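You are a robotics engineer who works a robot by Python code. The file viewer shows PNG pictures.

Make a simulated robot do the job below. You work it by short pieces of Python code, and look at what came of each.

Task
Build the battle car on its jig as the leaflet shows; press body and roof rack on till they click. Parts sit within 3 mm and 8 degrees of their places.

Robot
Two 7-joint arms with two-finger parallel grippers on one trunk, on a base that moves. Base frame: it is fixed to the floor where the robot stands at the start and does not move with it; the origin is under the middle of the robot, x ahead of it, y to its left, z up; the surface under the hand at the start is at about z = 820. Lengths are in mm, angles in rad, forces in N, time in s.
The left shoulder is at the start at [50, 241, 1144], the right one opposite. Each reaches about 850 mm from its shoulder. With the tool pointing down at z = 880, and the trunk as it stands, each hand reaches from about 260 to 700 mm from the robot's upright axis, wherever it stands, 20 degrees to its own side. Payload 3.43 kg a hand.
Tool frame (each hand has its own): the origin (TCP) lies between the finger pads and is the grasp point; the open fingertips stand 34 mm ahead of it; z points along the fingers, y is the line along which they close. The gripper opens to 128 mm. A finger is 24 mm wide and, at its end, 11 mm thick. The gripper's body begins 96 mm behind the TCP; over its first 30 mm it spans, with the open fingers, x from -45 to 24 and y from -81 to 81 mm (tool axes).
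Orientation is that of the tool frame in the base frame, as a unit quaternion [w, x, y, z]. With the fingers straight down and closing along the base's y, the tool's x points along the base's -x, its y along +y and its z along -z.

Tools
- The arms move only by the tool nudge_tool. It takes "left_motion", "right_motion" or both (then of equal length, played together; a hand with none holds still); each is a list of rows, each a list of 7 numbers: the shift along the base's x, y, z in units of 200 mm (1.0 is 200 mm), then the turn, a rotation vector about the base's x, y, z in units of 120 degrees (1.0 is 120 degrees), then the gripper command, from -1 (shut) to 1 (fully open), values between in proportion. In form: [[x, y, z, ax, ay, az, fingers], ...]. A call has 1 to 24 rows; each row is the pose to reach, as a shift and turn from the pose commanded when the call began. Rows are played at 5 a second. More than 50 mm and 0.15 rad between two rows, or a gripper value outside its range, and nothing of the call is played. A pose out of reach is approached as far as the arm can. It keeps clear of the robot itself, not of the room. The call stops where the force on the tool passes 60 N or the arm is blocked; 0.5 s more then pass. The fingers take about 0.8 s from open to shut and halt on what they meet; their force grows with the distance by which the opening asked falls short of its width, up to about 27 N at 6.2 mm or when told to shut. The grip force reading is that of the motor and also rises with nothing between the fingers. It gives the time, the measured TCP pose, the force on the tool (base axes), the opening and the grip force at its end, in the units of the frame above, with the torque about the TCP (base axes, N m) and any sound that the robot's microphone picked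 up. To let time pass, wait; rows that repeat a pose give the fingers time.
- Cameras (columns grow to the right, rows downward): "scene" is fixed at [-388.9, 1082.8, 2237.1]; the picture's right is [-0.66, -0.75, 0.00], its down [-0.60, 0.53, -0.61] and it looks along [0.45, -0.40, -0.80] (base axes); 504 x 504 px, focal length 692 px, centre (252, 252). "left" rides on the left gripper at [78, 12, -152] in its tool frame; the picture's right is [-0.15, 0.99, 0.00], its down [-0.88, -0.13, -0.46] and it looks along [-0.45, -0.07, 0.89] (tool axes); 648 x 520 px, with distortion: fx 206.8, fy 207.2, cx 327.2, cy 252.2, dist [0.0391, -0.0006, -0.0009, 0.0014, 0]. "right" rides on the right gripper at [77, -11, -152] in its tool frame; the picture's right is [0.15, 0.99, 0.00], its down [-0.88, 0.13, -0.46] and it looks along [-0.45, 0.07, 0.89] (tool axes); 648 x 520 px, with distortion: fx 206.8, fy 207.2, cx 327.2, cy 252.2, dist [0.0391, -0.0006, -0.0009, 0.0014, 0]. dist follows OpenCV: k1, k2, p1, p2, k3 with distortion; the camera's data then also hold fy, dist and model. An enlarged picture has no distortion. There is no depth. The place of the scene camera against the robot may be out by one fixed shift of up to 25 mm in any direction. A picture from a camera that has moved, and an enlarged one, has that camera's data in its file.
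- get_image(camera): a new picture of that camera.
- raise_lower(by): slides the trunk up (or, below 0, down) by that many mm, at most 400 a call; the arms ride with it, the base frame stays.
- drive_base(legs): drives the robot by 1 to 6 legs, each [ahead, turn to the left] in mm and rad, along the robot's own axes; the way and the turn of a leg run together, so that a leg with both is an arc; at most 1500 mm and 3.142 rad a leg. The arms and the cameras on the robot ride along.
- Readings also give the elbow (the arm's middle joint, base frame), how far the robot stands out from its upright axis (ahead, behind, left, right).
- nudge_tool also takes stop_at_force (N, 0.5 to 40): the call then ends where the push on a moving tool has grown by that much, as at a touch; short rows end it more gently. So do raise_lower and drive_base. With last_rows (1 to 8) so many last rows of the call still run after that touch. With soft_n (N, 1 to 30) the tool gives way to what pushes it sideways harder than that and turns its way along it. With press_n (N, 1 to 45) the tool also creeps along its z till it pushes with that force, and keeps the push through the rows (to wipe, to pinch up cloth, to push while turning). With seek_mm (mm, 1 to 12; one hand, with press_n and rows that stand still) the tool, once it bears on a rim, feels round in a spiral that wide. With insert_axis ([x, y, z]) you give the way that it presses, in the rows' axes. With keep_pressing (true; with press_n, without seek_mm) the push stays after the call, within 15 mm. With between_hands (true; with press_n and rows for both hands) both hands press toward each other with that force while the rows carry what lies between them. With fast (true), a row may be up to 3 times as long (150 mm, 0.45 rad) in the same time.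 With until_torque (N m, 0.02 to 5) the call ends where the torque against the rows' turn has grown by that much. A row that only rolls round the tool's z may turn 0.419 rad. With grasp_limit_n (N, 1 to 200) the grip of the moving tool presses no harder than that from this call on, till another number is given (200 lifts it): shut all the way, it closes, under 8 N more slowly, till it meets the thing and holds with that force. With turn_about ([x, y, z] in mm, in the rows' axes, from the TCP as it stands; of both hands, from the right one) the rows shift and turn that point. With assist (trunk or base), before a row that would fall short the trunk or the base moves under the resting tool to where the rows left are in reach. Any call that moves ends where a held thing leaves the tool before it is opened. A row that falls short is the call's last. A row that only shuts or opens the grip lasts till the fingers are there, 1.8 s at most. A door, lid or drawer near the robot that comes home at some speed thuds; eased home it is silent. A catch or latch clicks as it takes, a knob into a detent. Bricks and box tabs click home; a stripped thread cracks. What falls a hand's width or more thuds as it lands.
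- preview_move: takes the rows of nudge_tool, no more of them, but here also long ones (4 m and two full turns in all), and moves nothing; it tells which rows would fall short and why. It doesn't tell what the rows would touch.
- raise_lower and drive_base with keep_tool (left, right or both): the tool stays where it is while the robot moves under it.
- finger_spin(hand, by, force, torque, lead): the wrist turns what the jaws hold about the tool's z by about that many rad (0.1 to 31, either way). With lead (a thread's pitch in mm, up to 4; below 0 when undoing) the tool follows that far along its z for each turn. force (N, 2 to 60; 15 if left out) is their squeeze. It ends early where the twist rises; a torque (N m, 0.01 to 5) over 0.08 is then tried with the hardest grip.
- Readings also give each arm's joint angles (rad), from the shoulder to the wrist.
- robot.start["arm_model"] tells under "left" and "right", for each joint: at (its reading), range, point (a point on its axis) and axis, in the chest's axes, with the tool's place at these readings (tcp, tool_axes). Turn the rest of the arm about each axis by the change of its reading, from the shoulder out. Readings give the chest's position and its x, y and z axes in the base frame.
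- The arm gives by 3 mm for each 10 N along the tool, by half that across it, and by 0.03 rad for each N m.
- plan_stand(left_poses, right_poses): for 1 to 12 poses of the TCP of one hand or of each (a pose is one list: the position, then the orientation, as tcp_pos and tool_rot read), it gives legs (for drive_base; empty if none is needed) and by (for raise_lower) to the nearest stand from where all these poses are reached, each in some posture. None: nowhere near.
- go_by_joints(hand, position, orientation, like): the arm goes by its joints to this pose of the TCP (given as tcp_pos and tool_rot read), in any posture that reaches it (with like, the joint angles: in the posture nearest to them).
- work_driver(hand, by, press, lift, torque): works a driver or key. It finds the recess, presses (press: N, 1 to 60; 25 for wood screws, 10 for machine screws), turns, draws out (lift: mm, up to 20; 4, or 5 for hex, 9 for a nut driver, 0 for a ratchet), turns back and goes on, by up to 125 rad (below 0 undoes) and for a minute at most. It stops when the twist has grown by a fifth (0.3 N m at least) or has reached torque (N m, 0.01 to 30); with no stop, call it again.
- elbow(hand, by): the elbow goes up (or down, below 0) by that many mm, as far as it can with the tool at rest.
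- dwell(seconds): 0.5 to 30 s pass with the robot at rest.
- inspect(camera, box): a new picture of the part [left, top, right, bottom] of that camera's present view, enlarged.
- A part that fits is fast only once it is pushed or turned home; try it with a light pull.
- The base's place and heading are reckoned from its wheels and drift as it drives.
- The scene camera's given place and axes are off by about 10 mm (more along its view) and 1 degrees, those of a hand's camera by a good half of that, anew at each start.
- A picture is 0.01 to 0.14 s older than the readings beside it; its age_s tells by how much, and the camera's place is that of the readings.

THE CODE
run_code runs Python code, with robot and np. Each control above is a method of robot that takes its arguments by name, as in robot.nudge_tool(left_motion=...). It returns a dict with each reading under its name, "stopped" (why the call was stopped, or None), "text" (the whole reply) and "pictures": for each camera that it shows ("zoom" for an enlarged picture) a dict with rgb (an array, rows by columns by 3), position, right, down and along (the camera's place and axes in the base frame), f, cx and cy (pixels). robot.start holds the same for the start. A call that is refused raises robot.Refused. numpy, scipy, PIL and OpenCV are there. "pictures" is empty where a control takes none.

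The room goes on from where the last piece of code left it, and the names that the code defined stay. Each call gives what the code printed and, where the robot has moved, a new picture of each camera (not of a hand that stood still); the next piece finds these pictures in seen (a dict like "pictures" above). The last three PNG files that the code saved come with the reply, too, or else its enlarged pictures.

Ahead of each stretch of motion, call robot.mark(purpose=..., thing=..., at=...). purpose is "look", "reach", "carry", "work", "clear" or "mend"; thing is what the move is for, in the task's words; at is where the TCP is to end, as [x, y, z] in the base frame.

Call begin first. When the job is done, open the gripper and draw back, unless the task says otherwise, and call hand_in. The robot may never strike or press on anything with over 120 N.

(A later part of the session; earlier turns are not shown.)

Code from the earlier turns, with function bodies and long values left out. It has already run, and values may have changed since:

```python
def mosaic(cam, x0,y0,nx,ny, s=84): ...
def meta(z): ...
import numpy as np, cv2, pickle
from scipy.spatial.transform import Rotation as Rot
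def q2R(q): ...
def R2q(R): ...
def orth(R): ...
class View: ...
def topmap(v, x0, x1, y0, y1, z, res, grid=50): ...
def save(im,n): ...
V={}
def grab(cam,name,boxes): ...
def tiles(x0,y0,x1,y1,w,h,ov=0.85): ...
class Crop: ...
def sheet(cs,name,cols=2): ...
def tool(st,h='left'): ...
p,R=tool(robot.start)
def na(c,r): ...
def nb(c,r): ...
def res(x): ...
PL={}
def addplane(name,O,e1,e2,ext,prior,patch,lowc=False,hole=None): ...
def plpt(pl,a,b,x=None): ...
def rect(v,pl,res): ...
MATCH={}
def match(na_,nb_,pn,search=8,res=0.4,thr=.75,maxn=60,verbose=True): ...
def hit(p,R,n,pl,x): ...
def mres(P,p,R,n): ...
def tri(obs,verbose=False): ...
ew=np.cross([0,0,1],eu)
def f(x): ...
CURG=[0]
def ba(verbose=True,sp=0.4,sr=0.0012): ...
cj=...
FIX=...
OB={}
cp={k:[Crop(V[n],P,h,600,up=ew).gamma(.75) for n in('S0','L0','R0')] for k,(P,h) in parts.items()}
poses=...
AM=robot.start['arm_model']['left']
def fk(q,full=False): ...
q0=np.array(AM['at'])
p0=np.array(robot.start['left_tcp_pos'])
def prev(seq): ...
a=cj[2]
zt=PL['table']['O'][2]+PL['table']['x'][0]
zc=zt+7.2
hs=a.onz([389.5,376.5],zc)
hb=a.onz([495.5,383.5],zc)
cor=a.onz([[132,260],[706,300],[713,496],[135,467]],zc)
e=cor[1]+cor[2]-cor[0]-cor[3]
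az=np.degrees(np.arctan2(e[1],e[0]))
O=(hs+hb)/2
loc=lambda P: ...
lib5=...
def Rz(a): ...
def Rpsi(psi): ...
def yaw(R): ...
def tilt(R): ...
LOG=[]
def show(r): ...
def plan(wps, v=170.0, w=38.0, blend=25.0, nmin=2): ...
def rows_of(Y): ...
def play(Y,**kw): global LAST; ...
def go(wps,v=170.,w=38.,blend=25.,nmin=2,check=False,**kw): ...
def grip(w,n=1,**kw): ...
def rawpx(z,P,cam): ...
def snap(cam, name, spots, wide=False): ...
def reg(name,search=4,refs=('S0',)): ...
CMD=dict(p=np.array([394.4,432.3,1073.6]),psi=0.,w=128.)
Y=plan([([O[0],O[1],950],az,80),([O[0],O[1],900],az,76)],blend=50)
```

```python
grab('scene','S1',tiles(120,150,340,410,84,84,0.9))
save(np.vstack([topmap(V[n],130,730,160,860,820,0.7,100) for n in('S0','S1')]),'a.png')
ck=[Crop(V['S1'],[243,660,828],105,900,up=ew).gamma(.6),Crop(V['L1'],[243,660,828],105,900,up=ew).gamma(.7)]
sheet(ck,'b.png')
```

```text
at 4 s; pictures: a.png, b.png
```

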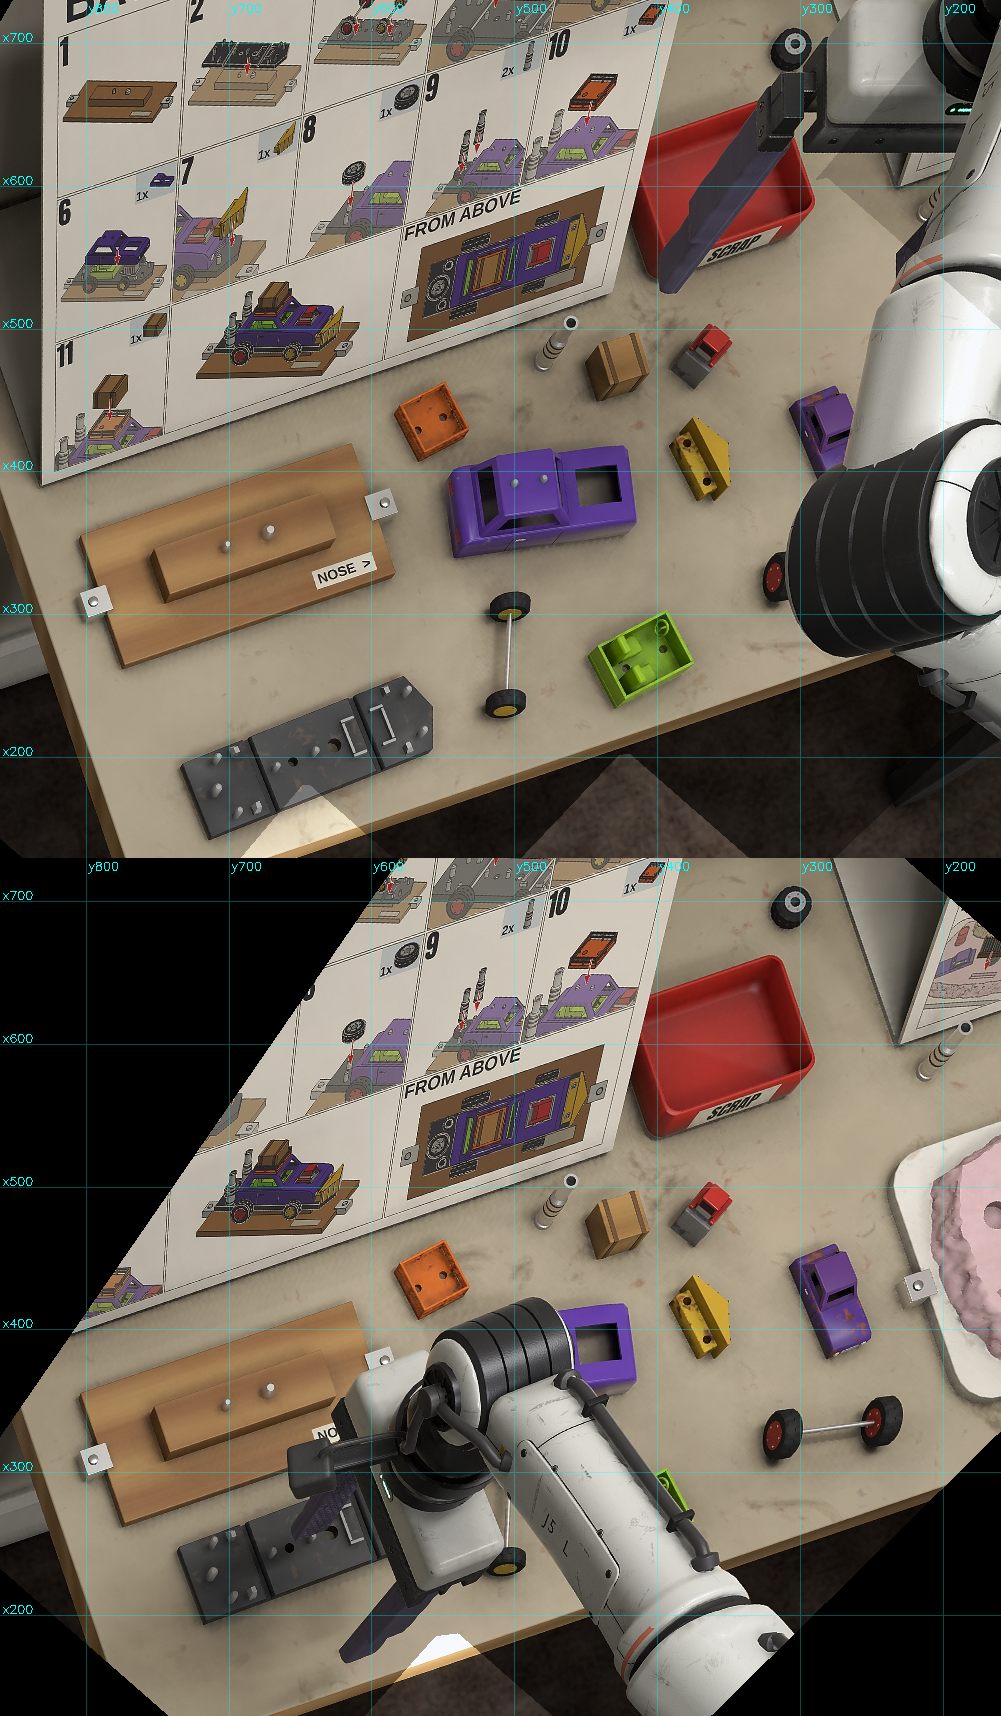

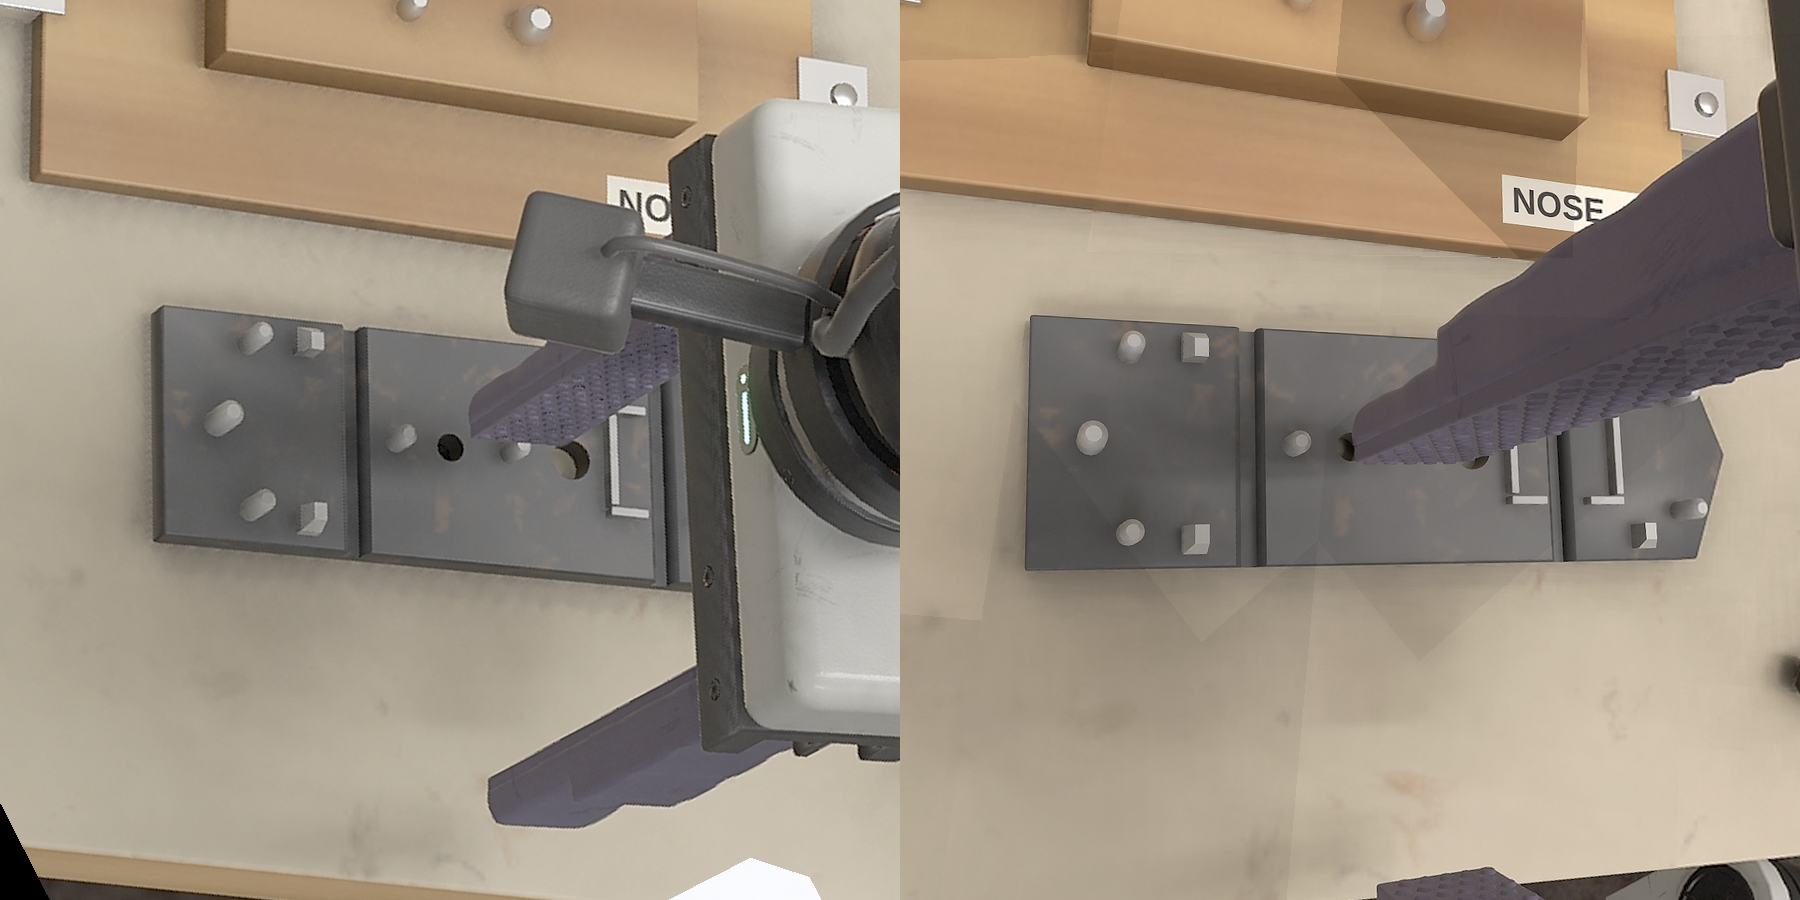

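```python
for n in('L0','L1'):
    v=V[n]; p_,R_=tool(v.st); print(n,(v.p0-p_)@R_,(R_.T@v.R0).T.ravel().round(4).tolist())
    P,RT=fk(v.st['left_joint angles']); print('   fk',P+v.st['chest position'],p_)
reg('L1',2,('S0','L0')); 
for pn in PL: match('S1','L0',pn,search=2); match('S1','R0',pn,search=2)
ba(True,sp=.6)
zt=PL['table']['O'][2]+PL['table']['x'][0]
a,b=ck
for c,uv in((a,[[450,447],[571.5,461],[163,306],[166,537]]),(b,[[130,316],[126,569],[823,455],[797,558]])): print(c.onz(uv,zt+7.2))
print('jig edge',a.onz([[42,173],[500,236]],zt+8.1), b.onz([[0,176],[630,243]],zt+8.1))
J=np.array([tri(o) for o in OB['jig']]); print(J)
```

```text
L0 [  77.707   12.8   -153.245] [-0.1447, 0.9895, 0.0001, -0.8801, -0.1286, -0.457, -0.4522, -0.0662, 0.8895]
   fk [ 394.473  433.053 1073.046] [ 394.2  431.7 1073.4]
L1 [  78.082   12.582 -151.815] [-0.1462, 0.9893, 0.0026, -0.8815, -0.129, -0.4543, -0.4491, -0.0687, 0.8909]
   fk [201.168 641.545 895.024] [200.2 640.5 895.8]
S0 L1 leaf 19 median shift [ 0.011 -0.033] ncc 0.99
S0 L1 table 3 median shift [0.174 0.375] ncc 0.89
S0 L1 jig 6 median shift [-0.017 -0.028] ncc 1.00
L0 L1 leaf 18 median shift [ 0.004 -0.006] ncc 1.00
L0 L1 table 4 median shift [0.064 0.004] ncc 0.92
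L0 L1 jig 6 median shift [-0.014 -0.009] ncc 1.00
S1 L0 leaf 60 median shift [-0.009 -0.02 ] ncc 0.99
S1 R0 leaf 60 median shift [ 0.005 -0.009] ncc 0.99
S1 L0 table 29 median shift [-0.027  0.044] ncc 0.88
S1 R0 table 22 median shift [-0.003  0.01 ] ncc 0.88
S1 L0 jig 1 median shift [ 0.015 -0.011] ncc 0.97
S1 R0 jig 3 median shift [ 0.394 -0.015] ncc 0.92
scene [-8.383 16.859  4.766 -7.112 -2.486 -3.588] sd [1.496 0.638 1.874 0.265 0.798 0.964]
left [  5.489   1.429   6.976  -1.323  -9.125 -11.84 ] sd [0.453 0.413 0.784 0.934 1.092 1.343]
{'jig': 827.48, 'leaf': 828.21, 'table': 819.34} {}
L0 [-0.257  0.321 -0.603 -0.192  0.235 -0.617]
L1 [ 0.491 -0.511  0.724 -0.363 -0.472  1.013]
R0 [ 0.164 -0.153  0.183 -0.048 -0.258 -0.038]
('S0', 'L0', 'leaf') 60 median 0.04
('S0', 'L0', 'table') 38 median 0.11
('S0', 'L0', 'jig') 9 median 0.05
('S0', 'R0', 'leaf') 60 median 0.04
('S0', 'R0', 'table') 24 median 0.07
('S0', 'R0', 'jig') 2 median 0.37
('L0', 'R0', 'leaf') 47 median 0.05
('L0', 'R0', 'table') 29 median 0.10
('L0', 'R0', 'jig') 1 median 0.19
('S0', 'L1', 'leaf') 19 median 0.04
('S0', 'L1', 'table') 3 median 0.81
('S0', 'L1', 'jig') 6 median 0.02
('L0', 'L1', 'leaf') 18 median 0.04
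('L0', 'L1', 'table') 4 median 0.10
('L0', 'L1', 'jig') 6 median 0.03
('S1', 'L0', 'leaf') 60 median 0.04
('S1', 'R0', 'leaf') 60 median 0.04
('S1', 'L0', 'table') 29 median 0.11
('S1', 'R0', 'table') 22 median 0.07
('S1', 'L0', 'jig') 1 median 0.02
('S1', 'R0', 'jig') 3 median 0.19
[[-1.028  0.718  0.38   0.779  0.054  0.234  0.203  0.055 -0.326 -0.347]
 [ 2.113  0.125 -0.645 -0.176  0.296  0.442 -0.178  0.167  0.305  0.136]]
[[244.453 659.403 826.535]
 [254.873 629.928 826.535]
 [244.946 735.959 826.535]
 [193.131 716.811 826.535]]
[[244.713 736.529 826.535]
 [193.785 717.477 826.535]
 [280.384 560.904 826.535]
 [251.084 561.437 826.535]]
jig edge [[261.458 773.879 827.435]
 [299.02  664.721 827.435]] [[262.253 771.387 827.435]
 [311.929 631.454 827.435]]
[[334.518 708.498 848.566]
 [344.513 679.142 848.654]
 [335.679 757.018 840.927]
 [374.821 642.077 840.815]
 [343.078 631.404 840.942]
 [304.165 746.204 841.065]]
at 4 s; pictures: none, as the robot has not moved
```

```python
RM=orth(np.array([[-0.1458,0.9893,0],[-0.8807,-0.1298,-0.4555],[-0.4506,-0.0664,0.8902]]).T); PM=np.array([77.6,11.8,-152.])
def vtool(v,corr=True):
    p,R=v.pose(np.zeros(6),None if corr else np.zeros(6)); RT=R@RM.T; return p-RT@PM,RT
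pL,RL=vtool(V['L0'],False)
for i,(n,nn,X,sg) in enumerate(FIX):
    if n=='L0' or i==0: FIX[i]=(n,nn,pL+RL@((X-p)@R),sg)
    else: FIX[i]=(n,nn,X,1.3)
_plan0=plan
def plan(*a,**k):
    Y=_plan0(*a,**k); W=Y[:,4]
    # width changes only in steps of 5 mm or more
    for i in range(len(W)-2,-1,-1):
        if abs(W[i]-W[i+1])<5: W[i]=W[i+1]
    W[(np.abs(W-CMD['w'])<4)&(W!=W[-1])]=CMD['w']
    return Y
robot.mark(purpose='reach',thing='chassis',at=[249.4,644.8,855])
r=go([([249.4,644.8,882],-69.85,67),([249.4,644.8,855],-69.85,67)],v=80,blend=15)
snap('left','L2',[([249,645,828],80),([340,692,845],30)],wide=True)
snap('scene','S2',[([249,645,830],50)])
def reg(name,search=3,refs=('S0','L0')):
    for rf in refs:
        for pn in PL: match(rf,name,pn,search=search,verbose=False)
    print({k:len(m[0]) for k,m in MATCH.items() if k[1]==name})
reg('L2'); ba(False,sp=.5)
print(vtool(V['L2'])[0],yaw(vtool(V['L2'])[1]))
def fingers(c,v,w):
    p_,R_=vtool(v)
    for sg in(1,-1): c.line([p_+R_@np.array(q) for q in([-12,w/2*sg,15],[-12,w/2*sg,34],[12,w/2*sg,34],[12,w/2*sg,15])])
    return c
ck=[Crop(V['S2'],[249,645,828],60,800,up=ew).gamma(.6),Crop(V['L2'],[249,645,828],60,800,up=ew).gamma(.7)]
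for c in ck: fingers(c,V['L2'],r['left_gripper_width'])
sheet(ck,'b.png')
```

```text
stopped: None | tcp [249.2 645.  853.9] yaw -69.73 tilt mrad [ 1.64  -1.143] | cmd [249.4 644.8 855. ] -69.85 | F [-0.4, -0.4, 0.6] T [-0.06, 0.01, 0.01] w 67.1 gf 0.2
  q [0.871, 1.902, -1.295, 1.6, 1.787, -1.178, -1.532] chest [-0.0, 0.7, 1143.3] t 5.3
  > left joints allow a turn about the tool's z of: [1.396, -4.538]
{('S0', 'L2', 'leaf'): 12, ('S0', 'L2', 'table'): 3, ('L0', 'L2', 'leaf'): 13, ('L0', 'L2', 'table'): 1}
scene [-9.428 16.612  2.65  -7.127 -2.122 -3.19 ] sd [1.462 0.619 1.76  0.264 0.823 0.998]
left [  6.343   1.923   6.038  -1.146  -9.12  -11.153] sd [0.429 0.396 0.823 0.841 1.04  1.332]
{'jig': 828.12, 'leaf': 828.13, 'table': 819.97} {}
L1 [-0.231  0.04   0.472 -0.36  -0.194  1.246]
L2 [ 0.595 -0.213  0.195  0.457 -0.429 -0.481]
R0 [ 0.161 -0.031  0.155  0.068 -0.318 -0.065]
[248.61  645.716 854.251] -69.85374266975465
at 5 s; pictures: scene, left, b.png
```

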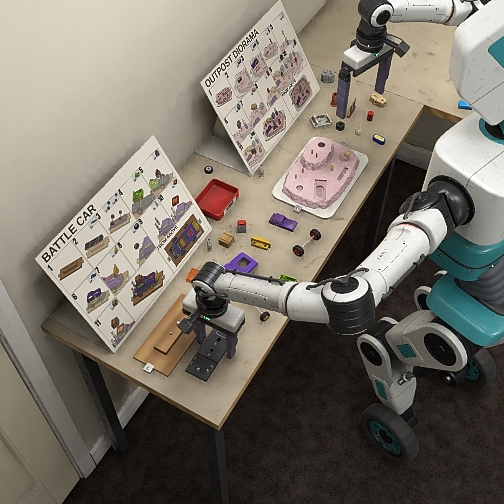

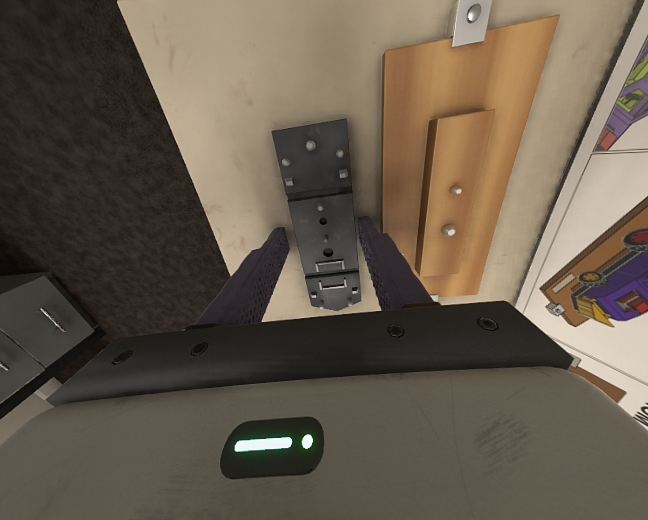

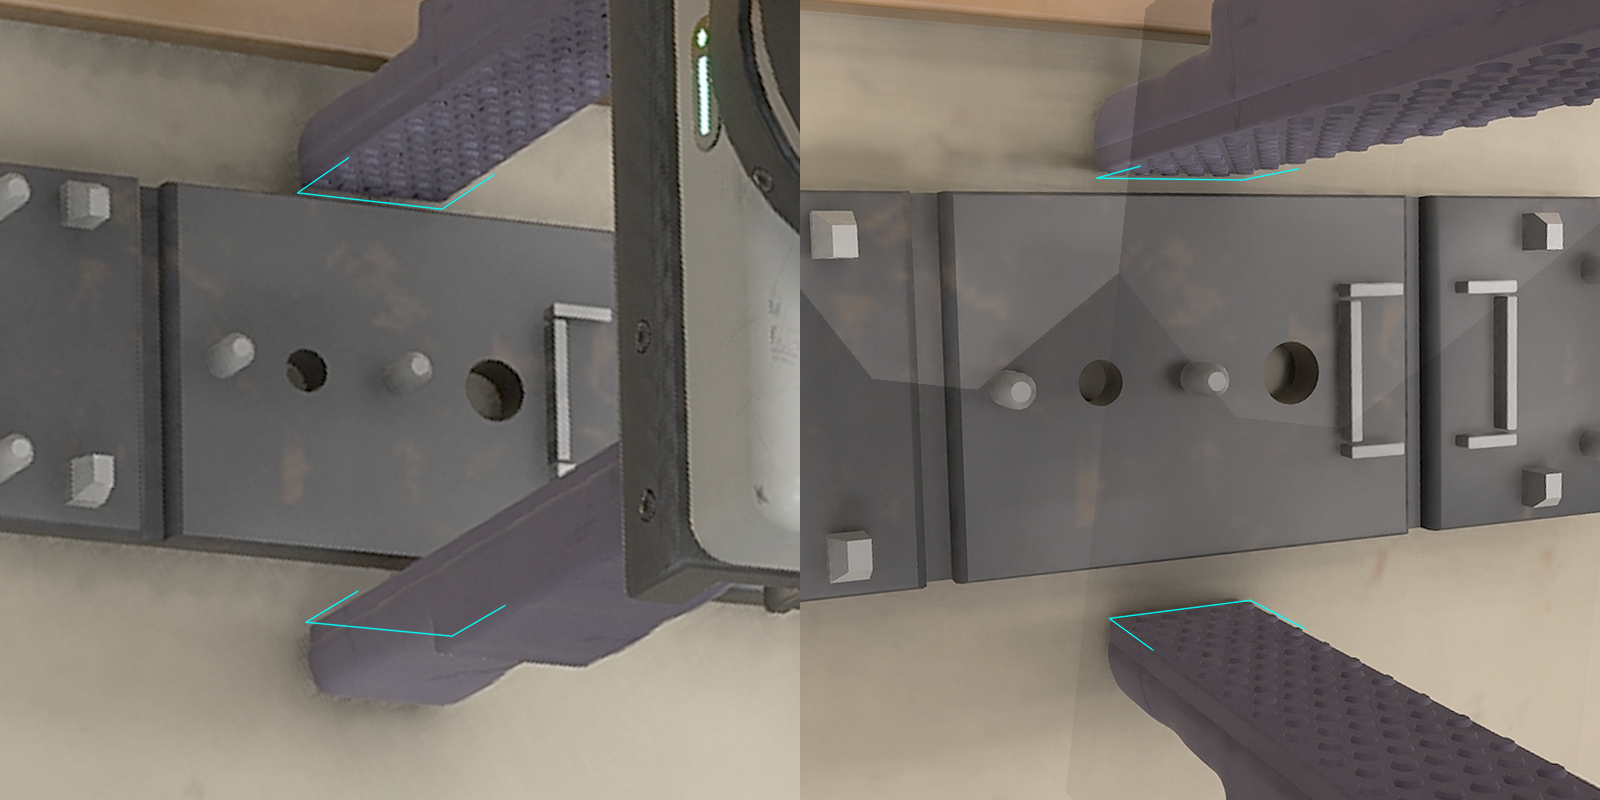

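```python
J=np.array([tri(o) for o in OB['jig']]); JP=J[:2].mean(0); e=(J[3]+J[4]-J[2]-J[5]); JAZ=np.degrees(np.arctan2(e[1],e[0])); print(JP,JAZ)
a,b=ck
h1=tri([(a,[306.5,370.5]),(b,[300.5,382.5])],True); h2=tri([(a,[494.5,390]),(b,[491,372.5])],True)
off=(h1+h2)/2-CMD['p']; print(off)
r=grip(0)
assert 50<r['left_gripper_width']<57
T=JP-off
robot.mark(purpose='carry',thing='chassis',at=[float(T[0]),float(T[1]),876])
r=go([([CMD['p'][0],CMD['p'][1],905],),([T[0],T[1],905],JAZ),([T[0],T[1],888.5],JAZ)],v=110,blend=22)
snap('left','L3',[([340,693,858],85)],wide=True)
snap('scene','S3',[([340,693,858],75)])
reg('L3'); ba(False,sp=.5)
print(vtool(V['L3'])[0],yaw(vtool(V['L3'])[1]))
ck=[Crop(V['S3'],[340,693,858],95,950,up=ew).gamma(.6),Crop(V['L3'],[340,693,858],95,950,up=ew).gamma(.7)]
sheet([c.im[225:725] for c in ck],'b.png',1)
```

```text
[339.734 694.55  849.258] -71.26499865254117
[246.88  660.392 827.338] miss [0.186 0.186]
[257.633 631.208 827.217] miss [0.152 0.152]
[  2.857   1.    -27.722]
stopped: None | tcp [247.4 644.7 853.6] yaw -69.73 tilt mrad [-1.143 -1.64 ] | cmd [249.4 644.8 855. ] -69.85 | F [-0.3, -0.9, 0.1] T [0.02, -0.03, 0.01] w 54.1 gf 26.5
  q [0.871, 1.906, -1.297, 1.602, 1.789, -1.176, -1.534] chest [-0.2, 0.9, 1143.7] t 6.5
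  > left_mean force: [0.16, -0.22, 0.22]
  > left joints allow a turn about the tool's z of: [1.396, -4.538]
stopped: None | tcp [336.3 695.  888.6] yaw -71.29 tilt mrad [1.165 1.625] | cmd [336.877 693.55  888.5  ] -71.26 | F [0.4, -0.7, -0.7] T [-0.01, 0.0, 0.0] w 54.1 gf 26.9
  q [0.892, 1.56, -0.949, 1.133, 1.585, -1.518, -1.676] chest [-0.2, 1.0, 1143.7] t 9.0
  > left joints allow a turn about the tool's z of: [1.222, -4.538]
{('S0', 'L3', 'leaf'): 60, ('S0', 'L3', 'table'): 5, ('L0', 'L3', 'leaf'): 57, ('L0', 'L3', 'table'): 3}
scene [-9.179 16.686  2.32  -7.14  -2.29  -3.48 ] sd [1.421 0.595 1.674 0.252 0.799 0.966]
left [  6.392   1.986   5.999  -0.736  -9.119 -11.522] sd [0.424 0.389 0.805 0.704 0.932 1.237]
{'jig': 828.07, 'leaf': 828.14, 'table': 819.91} {}
L2 [ 0.421 -0.157  0.184  0.26  -0.343 -0.31 ]
L3 [ 0.399 -0.22   0.092  0.832  0.167 -0.206]
R0 [ 0.195 -0.019  0.169  0.08  -0.358 -0.051]
[334.975 695.573 889.253] -71.3000439358182
at 9 s; pictures: scene, left, b.png
```

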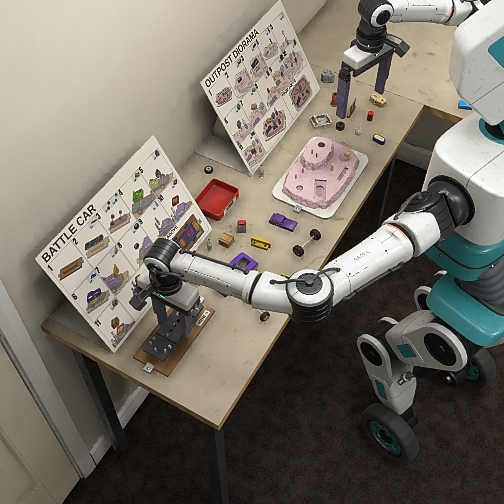

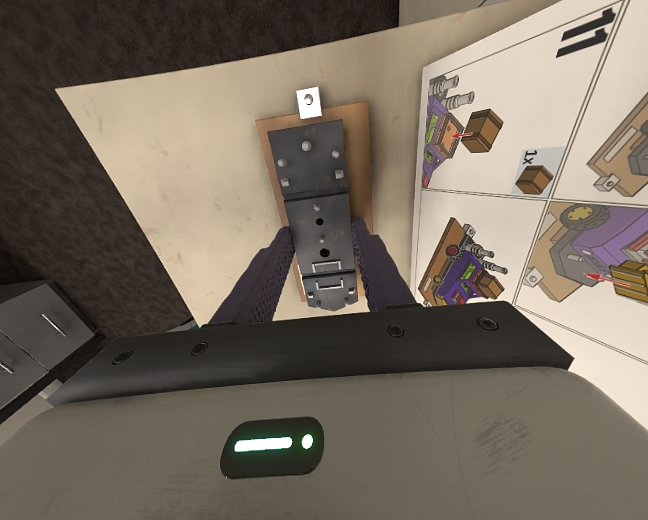

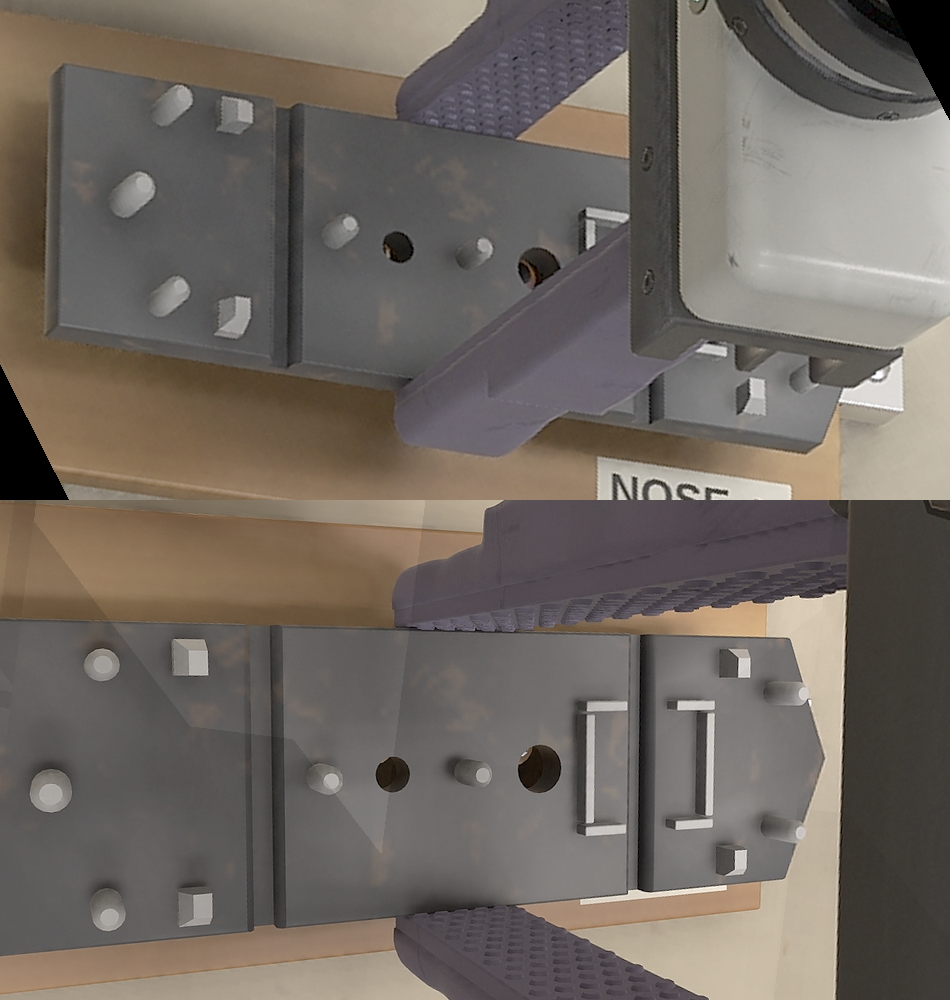

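```python
def jig():
    global J,JP,JAZ,JO,zt
    J=np.array([tri(o) for o in OB['jig']]); JP=J[:2].mean(0); e=(J[3]+J[4]-J[2]-J[5]); JAZ=np.degrees(np.arctan2(e[1],e[0]))
    JO=np.array([JP[0],JP[1],J[2:,2].mean()]); zt=PL['table']['O'][2]+PL['table']['x'][0]
def toJ(P): return (np.asarray(P,float)-JO)@Rz(JAZ)
def frJ(P): return np.asarray(P,float)@Rz(JAZ).T+JO
jig(); print(JO,JAZ)
a,b=ck
def T2(u,v): return toJ(tri([(a,[u[0],u[1]+225]),(b,[v[0],v[1]-500+225])],True))
pts=[T2([398,247.5],[392.5,774.5]),T2([538.5,267],[539,768]),T2([143,184.5],[50,791.5]),T2([348,225],[330.5,781]),T2([482.5,247],[483,774]),T2([182,96],[104,664]),T2([178,287.5],[110.5,916]),T2([758,391],[740,861])]
print(np.array(pts))
```

```text
[339.594 694.673 841.524] -71.24548746667013
[330.353 709.493 862.292] miss [0.005 0.005]
[340.341 680.818 863.186] miss [0.056 0.056]
[311.779 765.539 872.916] miss [0.167 0.167]
[325.924 722.695 869.61 ] miss [0.067 0.067]
[335.452 694.897 869.185] miss [0.152 0.152]
[333.239 764.149 872.537] miss [0.009 0.009]
[295.175 751.419 872.654] miss [0.162 0.162]
[334.996 630.48  868.303] miss [0.056 0.056]
[[-17.005  -3.985  20.768]
 [ 13.359  -3.748  21.662]
 [-76.046  -3.554  31.392]
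 [-30.93   -3.935  28.086]
 [ -1.544  -3.85   27.661]
 [-67.831  16.32   31.013]
 [-68.015 -23.816  31.13 ]
 [ 59.306 -24.993  26.779]]
at 9 s; pictures: none, as the robot has not moved
```

```python
def dJ(u,w,z=0): return Rz(JAZ)@np.array([u,w,z],float)
P=CMD['p']+dJ(1.65,3.87)
robot.mark(purpose='carry',thing='chassis',at=[float(P[0]),float(P[1]),875])
r=go([(P+[0,0,-3],CMD['psi']+.1),(P+[0,0,-14.5],)],v=14,blend=2,stop_at_force=5)
snap('left','L4',[([340,693,850],85)],wide=True)
snap('scene','S4',[([340,693,850],75)])
reg('L4'); ba(False,sp=.5); jig()
print(vtool(V['L4'])[0],yaw(vtool(V['L4'])[1]))
ck=[Crop(V['S4'],frJ([0,0,7]),95,950,up=ew).gamma(.6),Crop(V['L4'],frJ([0,0,7]),95,950,up=ew).gamma(.7)]
for c in ck: c.dots(J[:2],r=1.5).dots(frJ([[-74.4,0,17.9],[-29.3,0,14.6],[0.1,0,14.3]]),(0,255,0),r=1.5)
sheet([c.im[225:725] for c in ck],'b.png',1)
```

```text
stopped: stopped in row 8 (left hand): the force on the tool changed by as much as was asked; the commanded pose now lies on the row's line, as far along as the tool got | tcp [339.4 694.5 875.4] yaw -71.20 tilt mrad [0. 0.] | cmd [339.4 694.5 875.4] -71.16 | F [-1.4, 2.3, 1.2] T [-0.05, -0.04, 0.01] w 54.1 gf 27.3
  q [0.878, 1.538, -0.955, 1.114, 1.583, -1.494, -1.676] chest [-0.4, 1.0, 1143.7] t 11.3
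  > left joints allow a turn about the tool's z of: [1.222, -4.538]
  > stopped in row 8 (left hand): the force on the tool changed by as much as was asked; the commanded pose now lies on the row's line, as far along as the tool got
{('S0', 'L4', 'leaf'): 51, ('S0', 'L4', 'table'): 4, ('S0', 'L4', 'jig'): 4, ('L0', 'L4', 'leaf'): 49, ('L0', 'L4', 'table'): 6, ('L0', 'L4', 'jig'): 3}
scene [-9.047 16.515  3.004 -7.169 -2.328 -3.442] sd [1.4   0.579 1.632 0.244 0.786 0.95 ]
left [  6.427   1.97    5.98   -0.7    -9.098 -11.607] sd [0.421 0.385 0.795 0.623 0.864 1.185]
{'jig': 828.48, 'leaf': 828.51, 'table': 820.3} {}
L3 [ 0.271 -0.434  0.346  0.804  0.11  -0.337]
L4 [ 0.345  0.493 -0.865  0.291  0.336  0.608]
R0 [ 0.163  0.072  0.169  0.184 -0.327 -0.006]
[339.42  694.709 877.203] -71.22069598304695
at 11 s; pictures: scene, left, b.png
```

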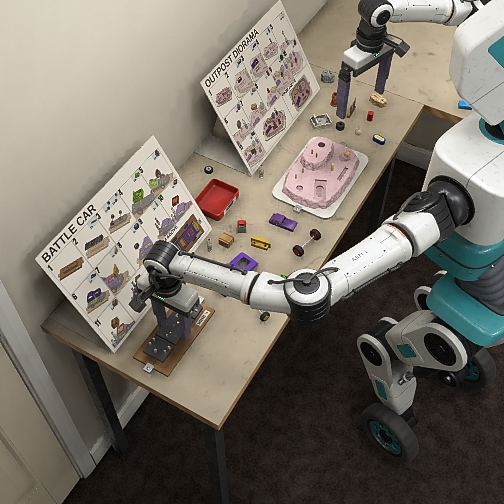

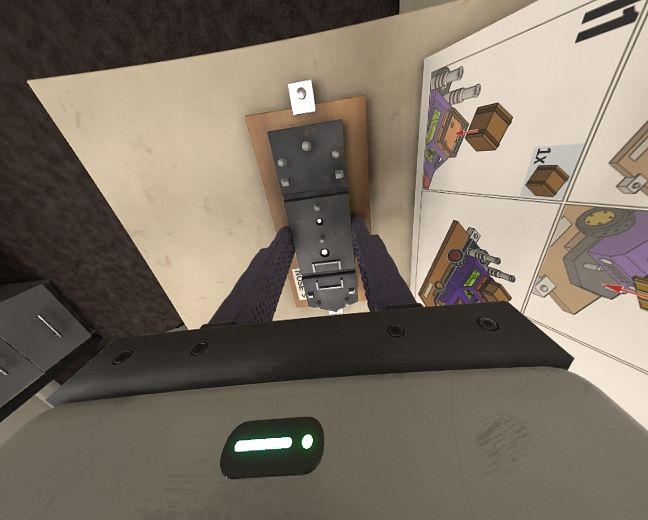

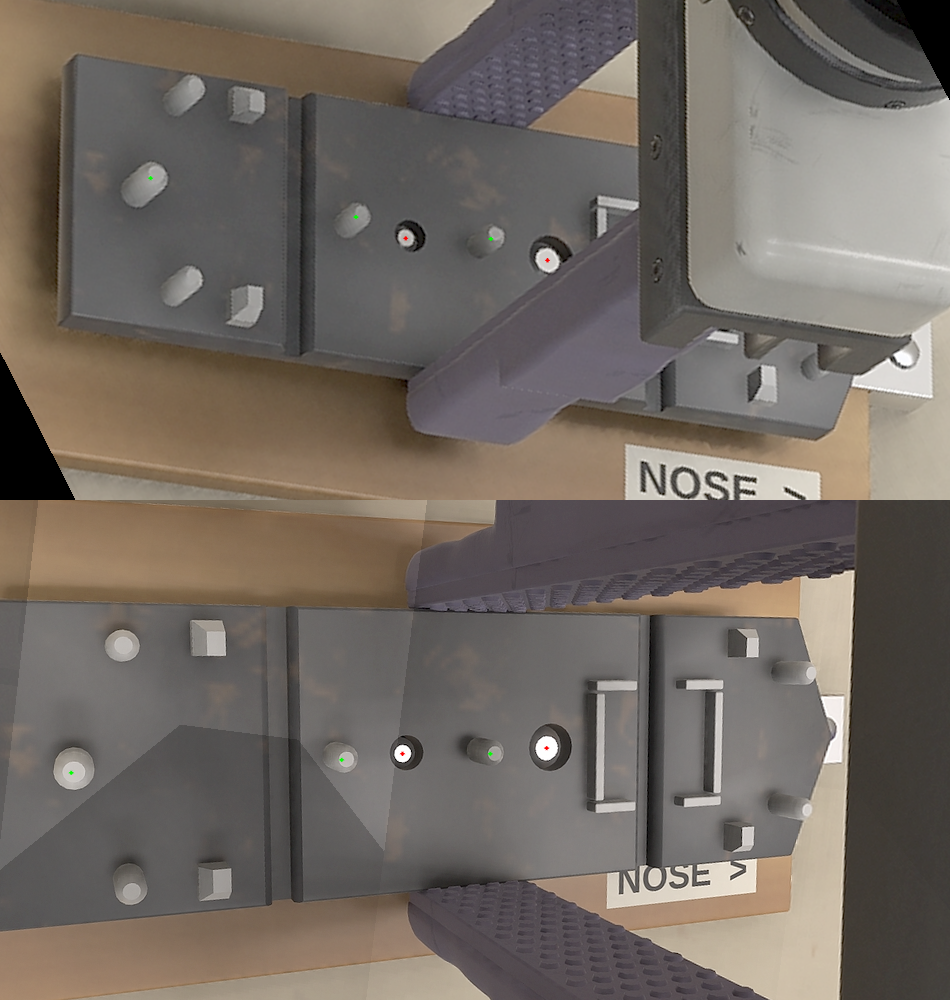

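```python
a,b,c=cp['ra']
o1=tri([(a,[92,198]),(b,[56,241])],True); zr=o1[2]
i2=b.onz([405,298],zr); i1=c.onz([153,256],zr); o2=c.onz([457,307],zr)
print(o1,i1,i2,o2,np.linalg.norm(o1-o2),np.linalg.norm(i1-i2),zr-zt)
RA=(o1+o2+i1+i2)/4; e=o1-o2; psi_r=np.degrees(np.arctan2(e[1],e[0]))-90; print(RA,psi_r)
robot.mark(purpose='clear',thing='chassis',at=[339.4,694.5,925])
r=grip(68)
robot.mark(purpose='reach',thing='rear axle (red hubs)',at=[float(RA[0]),float(RA[1]),860])
r=go([([CMD['p'][0],CMD['p'][1],905],CMD['psi'],68),([CMD['p'][0],CMD['p'][1],945],),([RA[0],RA[1],945],psi_r,100),([RA[0],RA[1],898],psi_r,100)],v=200,blend=30,check=True)
snap('left','L5',[(RA,50)],wide=True)
snap('scene','S5',[([340,693,850],85),(RA,45)])
reg('L5'); ba(False,sp=.5); jig()
ck=[Crop(V['S5'],RA,60,700,up=ew).gamma(.7),Crop(V['L5'],RA,60,700,up=ew).gamma(.7)]
sheet(ck,'b.png')
cc=Crop(V['S5'],frJ([0,0,7]),95,1500,up=ew).gamma(.6); save(cc.im[380:1120],'a.png')
```

```text
[318.569 326.857 835.053] miss [0.051 0.051]
[318.569 326.857 835.053] [320.296 315.292 835.053] [327.669 258.176 835.053] [329.137 246.526 835.053] 81.02290237585278 57.58984984099663 14.754656898202143
[323.918 286.713 835.053] 7.494820048616219
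stopped: None | tcp [341.  693.1 875.3] yaw -71.29 tilt mrad [0. 0.] | cmd [339.4 694.5 875.4] -71.16 | F [0.1, 0.0, -0.2] T [-0.01, 0.0, 0.01] w 68.4 gf 0.2
  q [0.88, 1.536, -0.955, 1.114, 1.583, -1.494, -1.672] chest [-0.2, 0.9, 1143.7] t 12.2
  > left_mean force: [-0.7, 0.79, 0.35]
  > left joints allow a turn about the tool's z of: [1.222, -4.538]
15 rows; every row is in reach
stopped: None | tcp [323.5 284.7 897.2] yaw 7.45 tilt mrad [1.996 0.13 ] | cmd [323.918 286.713 898.   ] 7.49 | F [-0.3, -0.1, -0.2] T [-0.01, -0.02, 0.0] w 100.3 gf 0.0
  q [0.979, 1.23, -0.951, 2.332, 1.471, -1.738, 1.162] chest [-0.7, 0.1, 1141.2] t 15.6
  > left joints allow a turn about the tool's z of: [4.014, -1.745]
{('S0', 'L5', 'leaf'): 3, ('S0', 'L5', 'table'): 7, ('S0', 'L5', 'jig'): 3, ('L0', 'L5', 'leaf'): 3, ('L0', 'L5', 'table'): 15, ('L0', 'L5', 'jig'): 3}
scene [-8.855 16.537  2.655 -7.183 -2.524 -3.59 ] sd [1.387 0.573 1.615 0.24  0.768 0.934]
left [  6.51    1.915   5.783  -0.606  -9.328 -11.942] sd [0.411 0.372 0.765 0.578 0.805 1.144]
{'jig': 828.34, 'leaf': 828.31, 'table': 820.14} {}
L4 [ 0.34   0.498 -1.083  0.324  0.056  0.641]
L5 [-0.324  0.028  0.896 -1.01   0.425 -0.126]
R0 [ 0.22   0.06   0.184  0.172 -0.391 -0.008]
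at 16 s; pictures: scene, left, b.png, a.png
```

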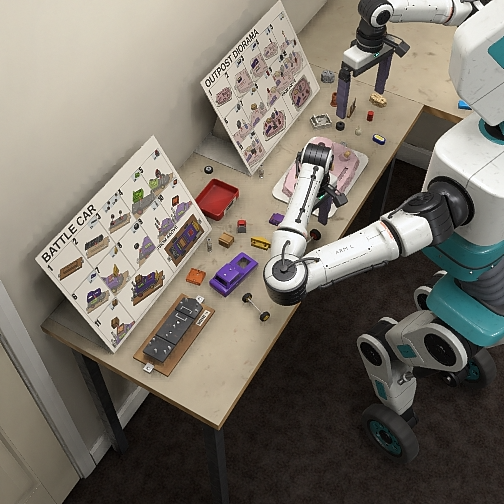

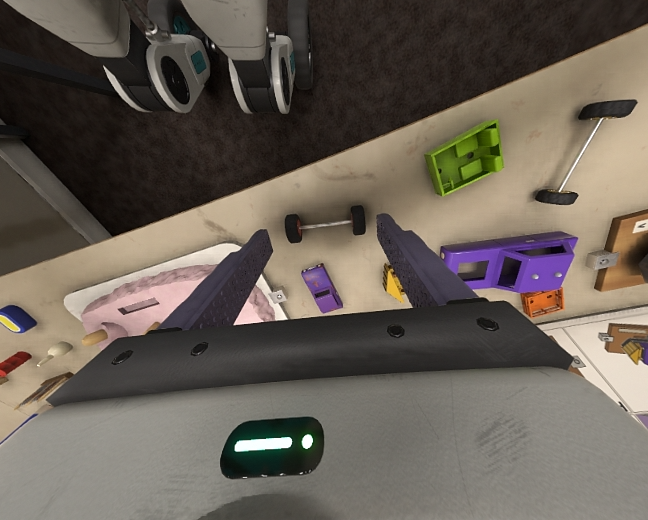

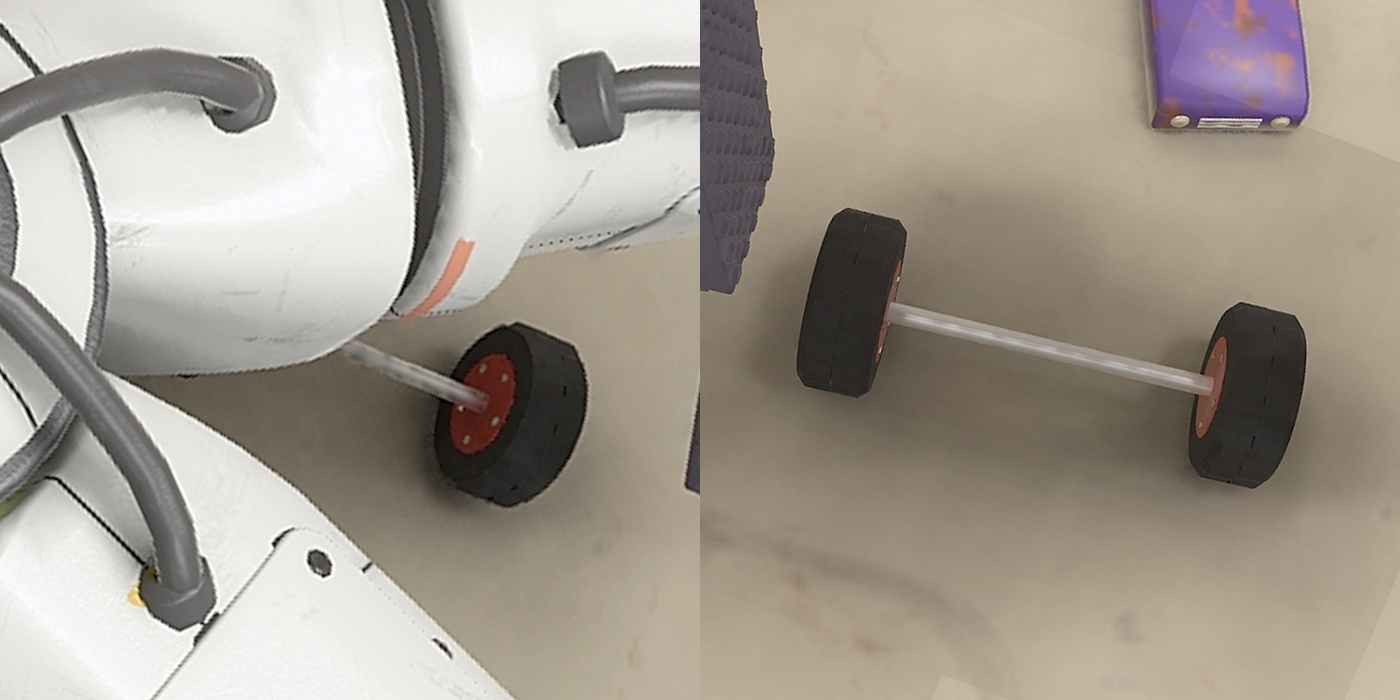

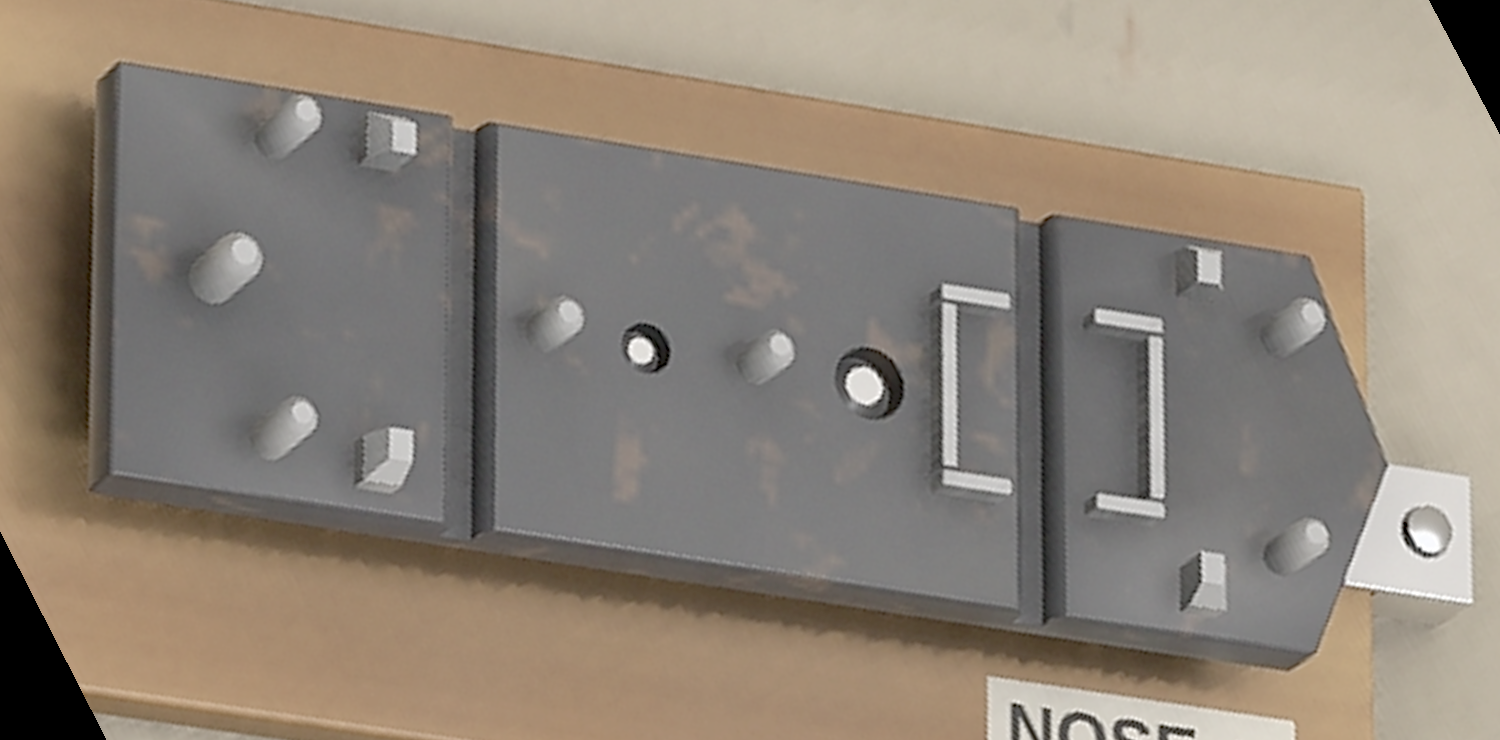

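```python
c4=Crop(V['L4'],frJ([0,0,7]),95,1500,up=ew).gamma(.7); save(c4.im[380:1120],'a.png')
def SJ(uv,z): return toJ(cc.onz(np.array(uv,float)+[0,380],JO[2]+z))
print('bottom corner',SJ([[90,490],[1290,669]],0)); 
for z in(7.2,7.7,8.2): print(z,SJ([[110,474],[120,62],[1314,652],[1309,256],[646,348],[869,383]],z)[:,:2].ravel())
a,b=ck
X=tri([(a,[484,404]),(b,[511,387])],True); print(b.onz([189,313],X[2]),X[2]-zt)
print(vtool(V['L5'])[0],yaw(vtool(V['L5'])[1]))
```

```text
bottom corner [[-86.393 -26.65   -0.   ]
 [ 79.338 -26.619  -0.   ]]
7.2 [-86.555 -26.959 -86.249  27.812  79.198 -26.609  79.42   27.842 -14.474   0.688  16.492   0.683]
7.7 [-86.748 -27.154 -86.441  27.597  78.946 -26.804  79.167  27.628 -14.693   0.484  16.262   0.478]
8.2 [-86.94  -27.348 -86.634  27.383  78.693 -26.999  78.914  27.413 -14.912   0.279  16.032   0.273]
[327.4   258.472 835.949] miss [0.033 0.033]
[319.835 314.503 835.949] 15.807479428037595
[323.254 284.056 898.245] 7.458499020200982
at 16 s; pictures: a.png
```

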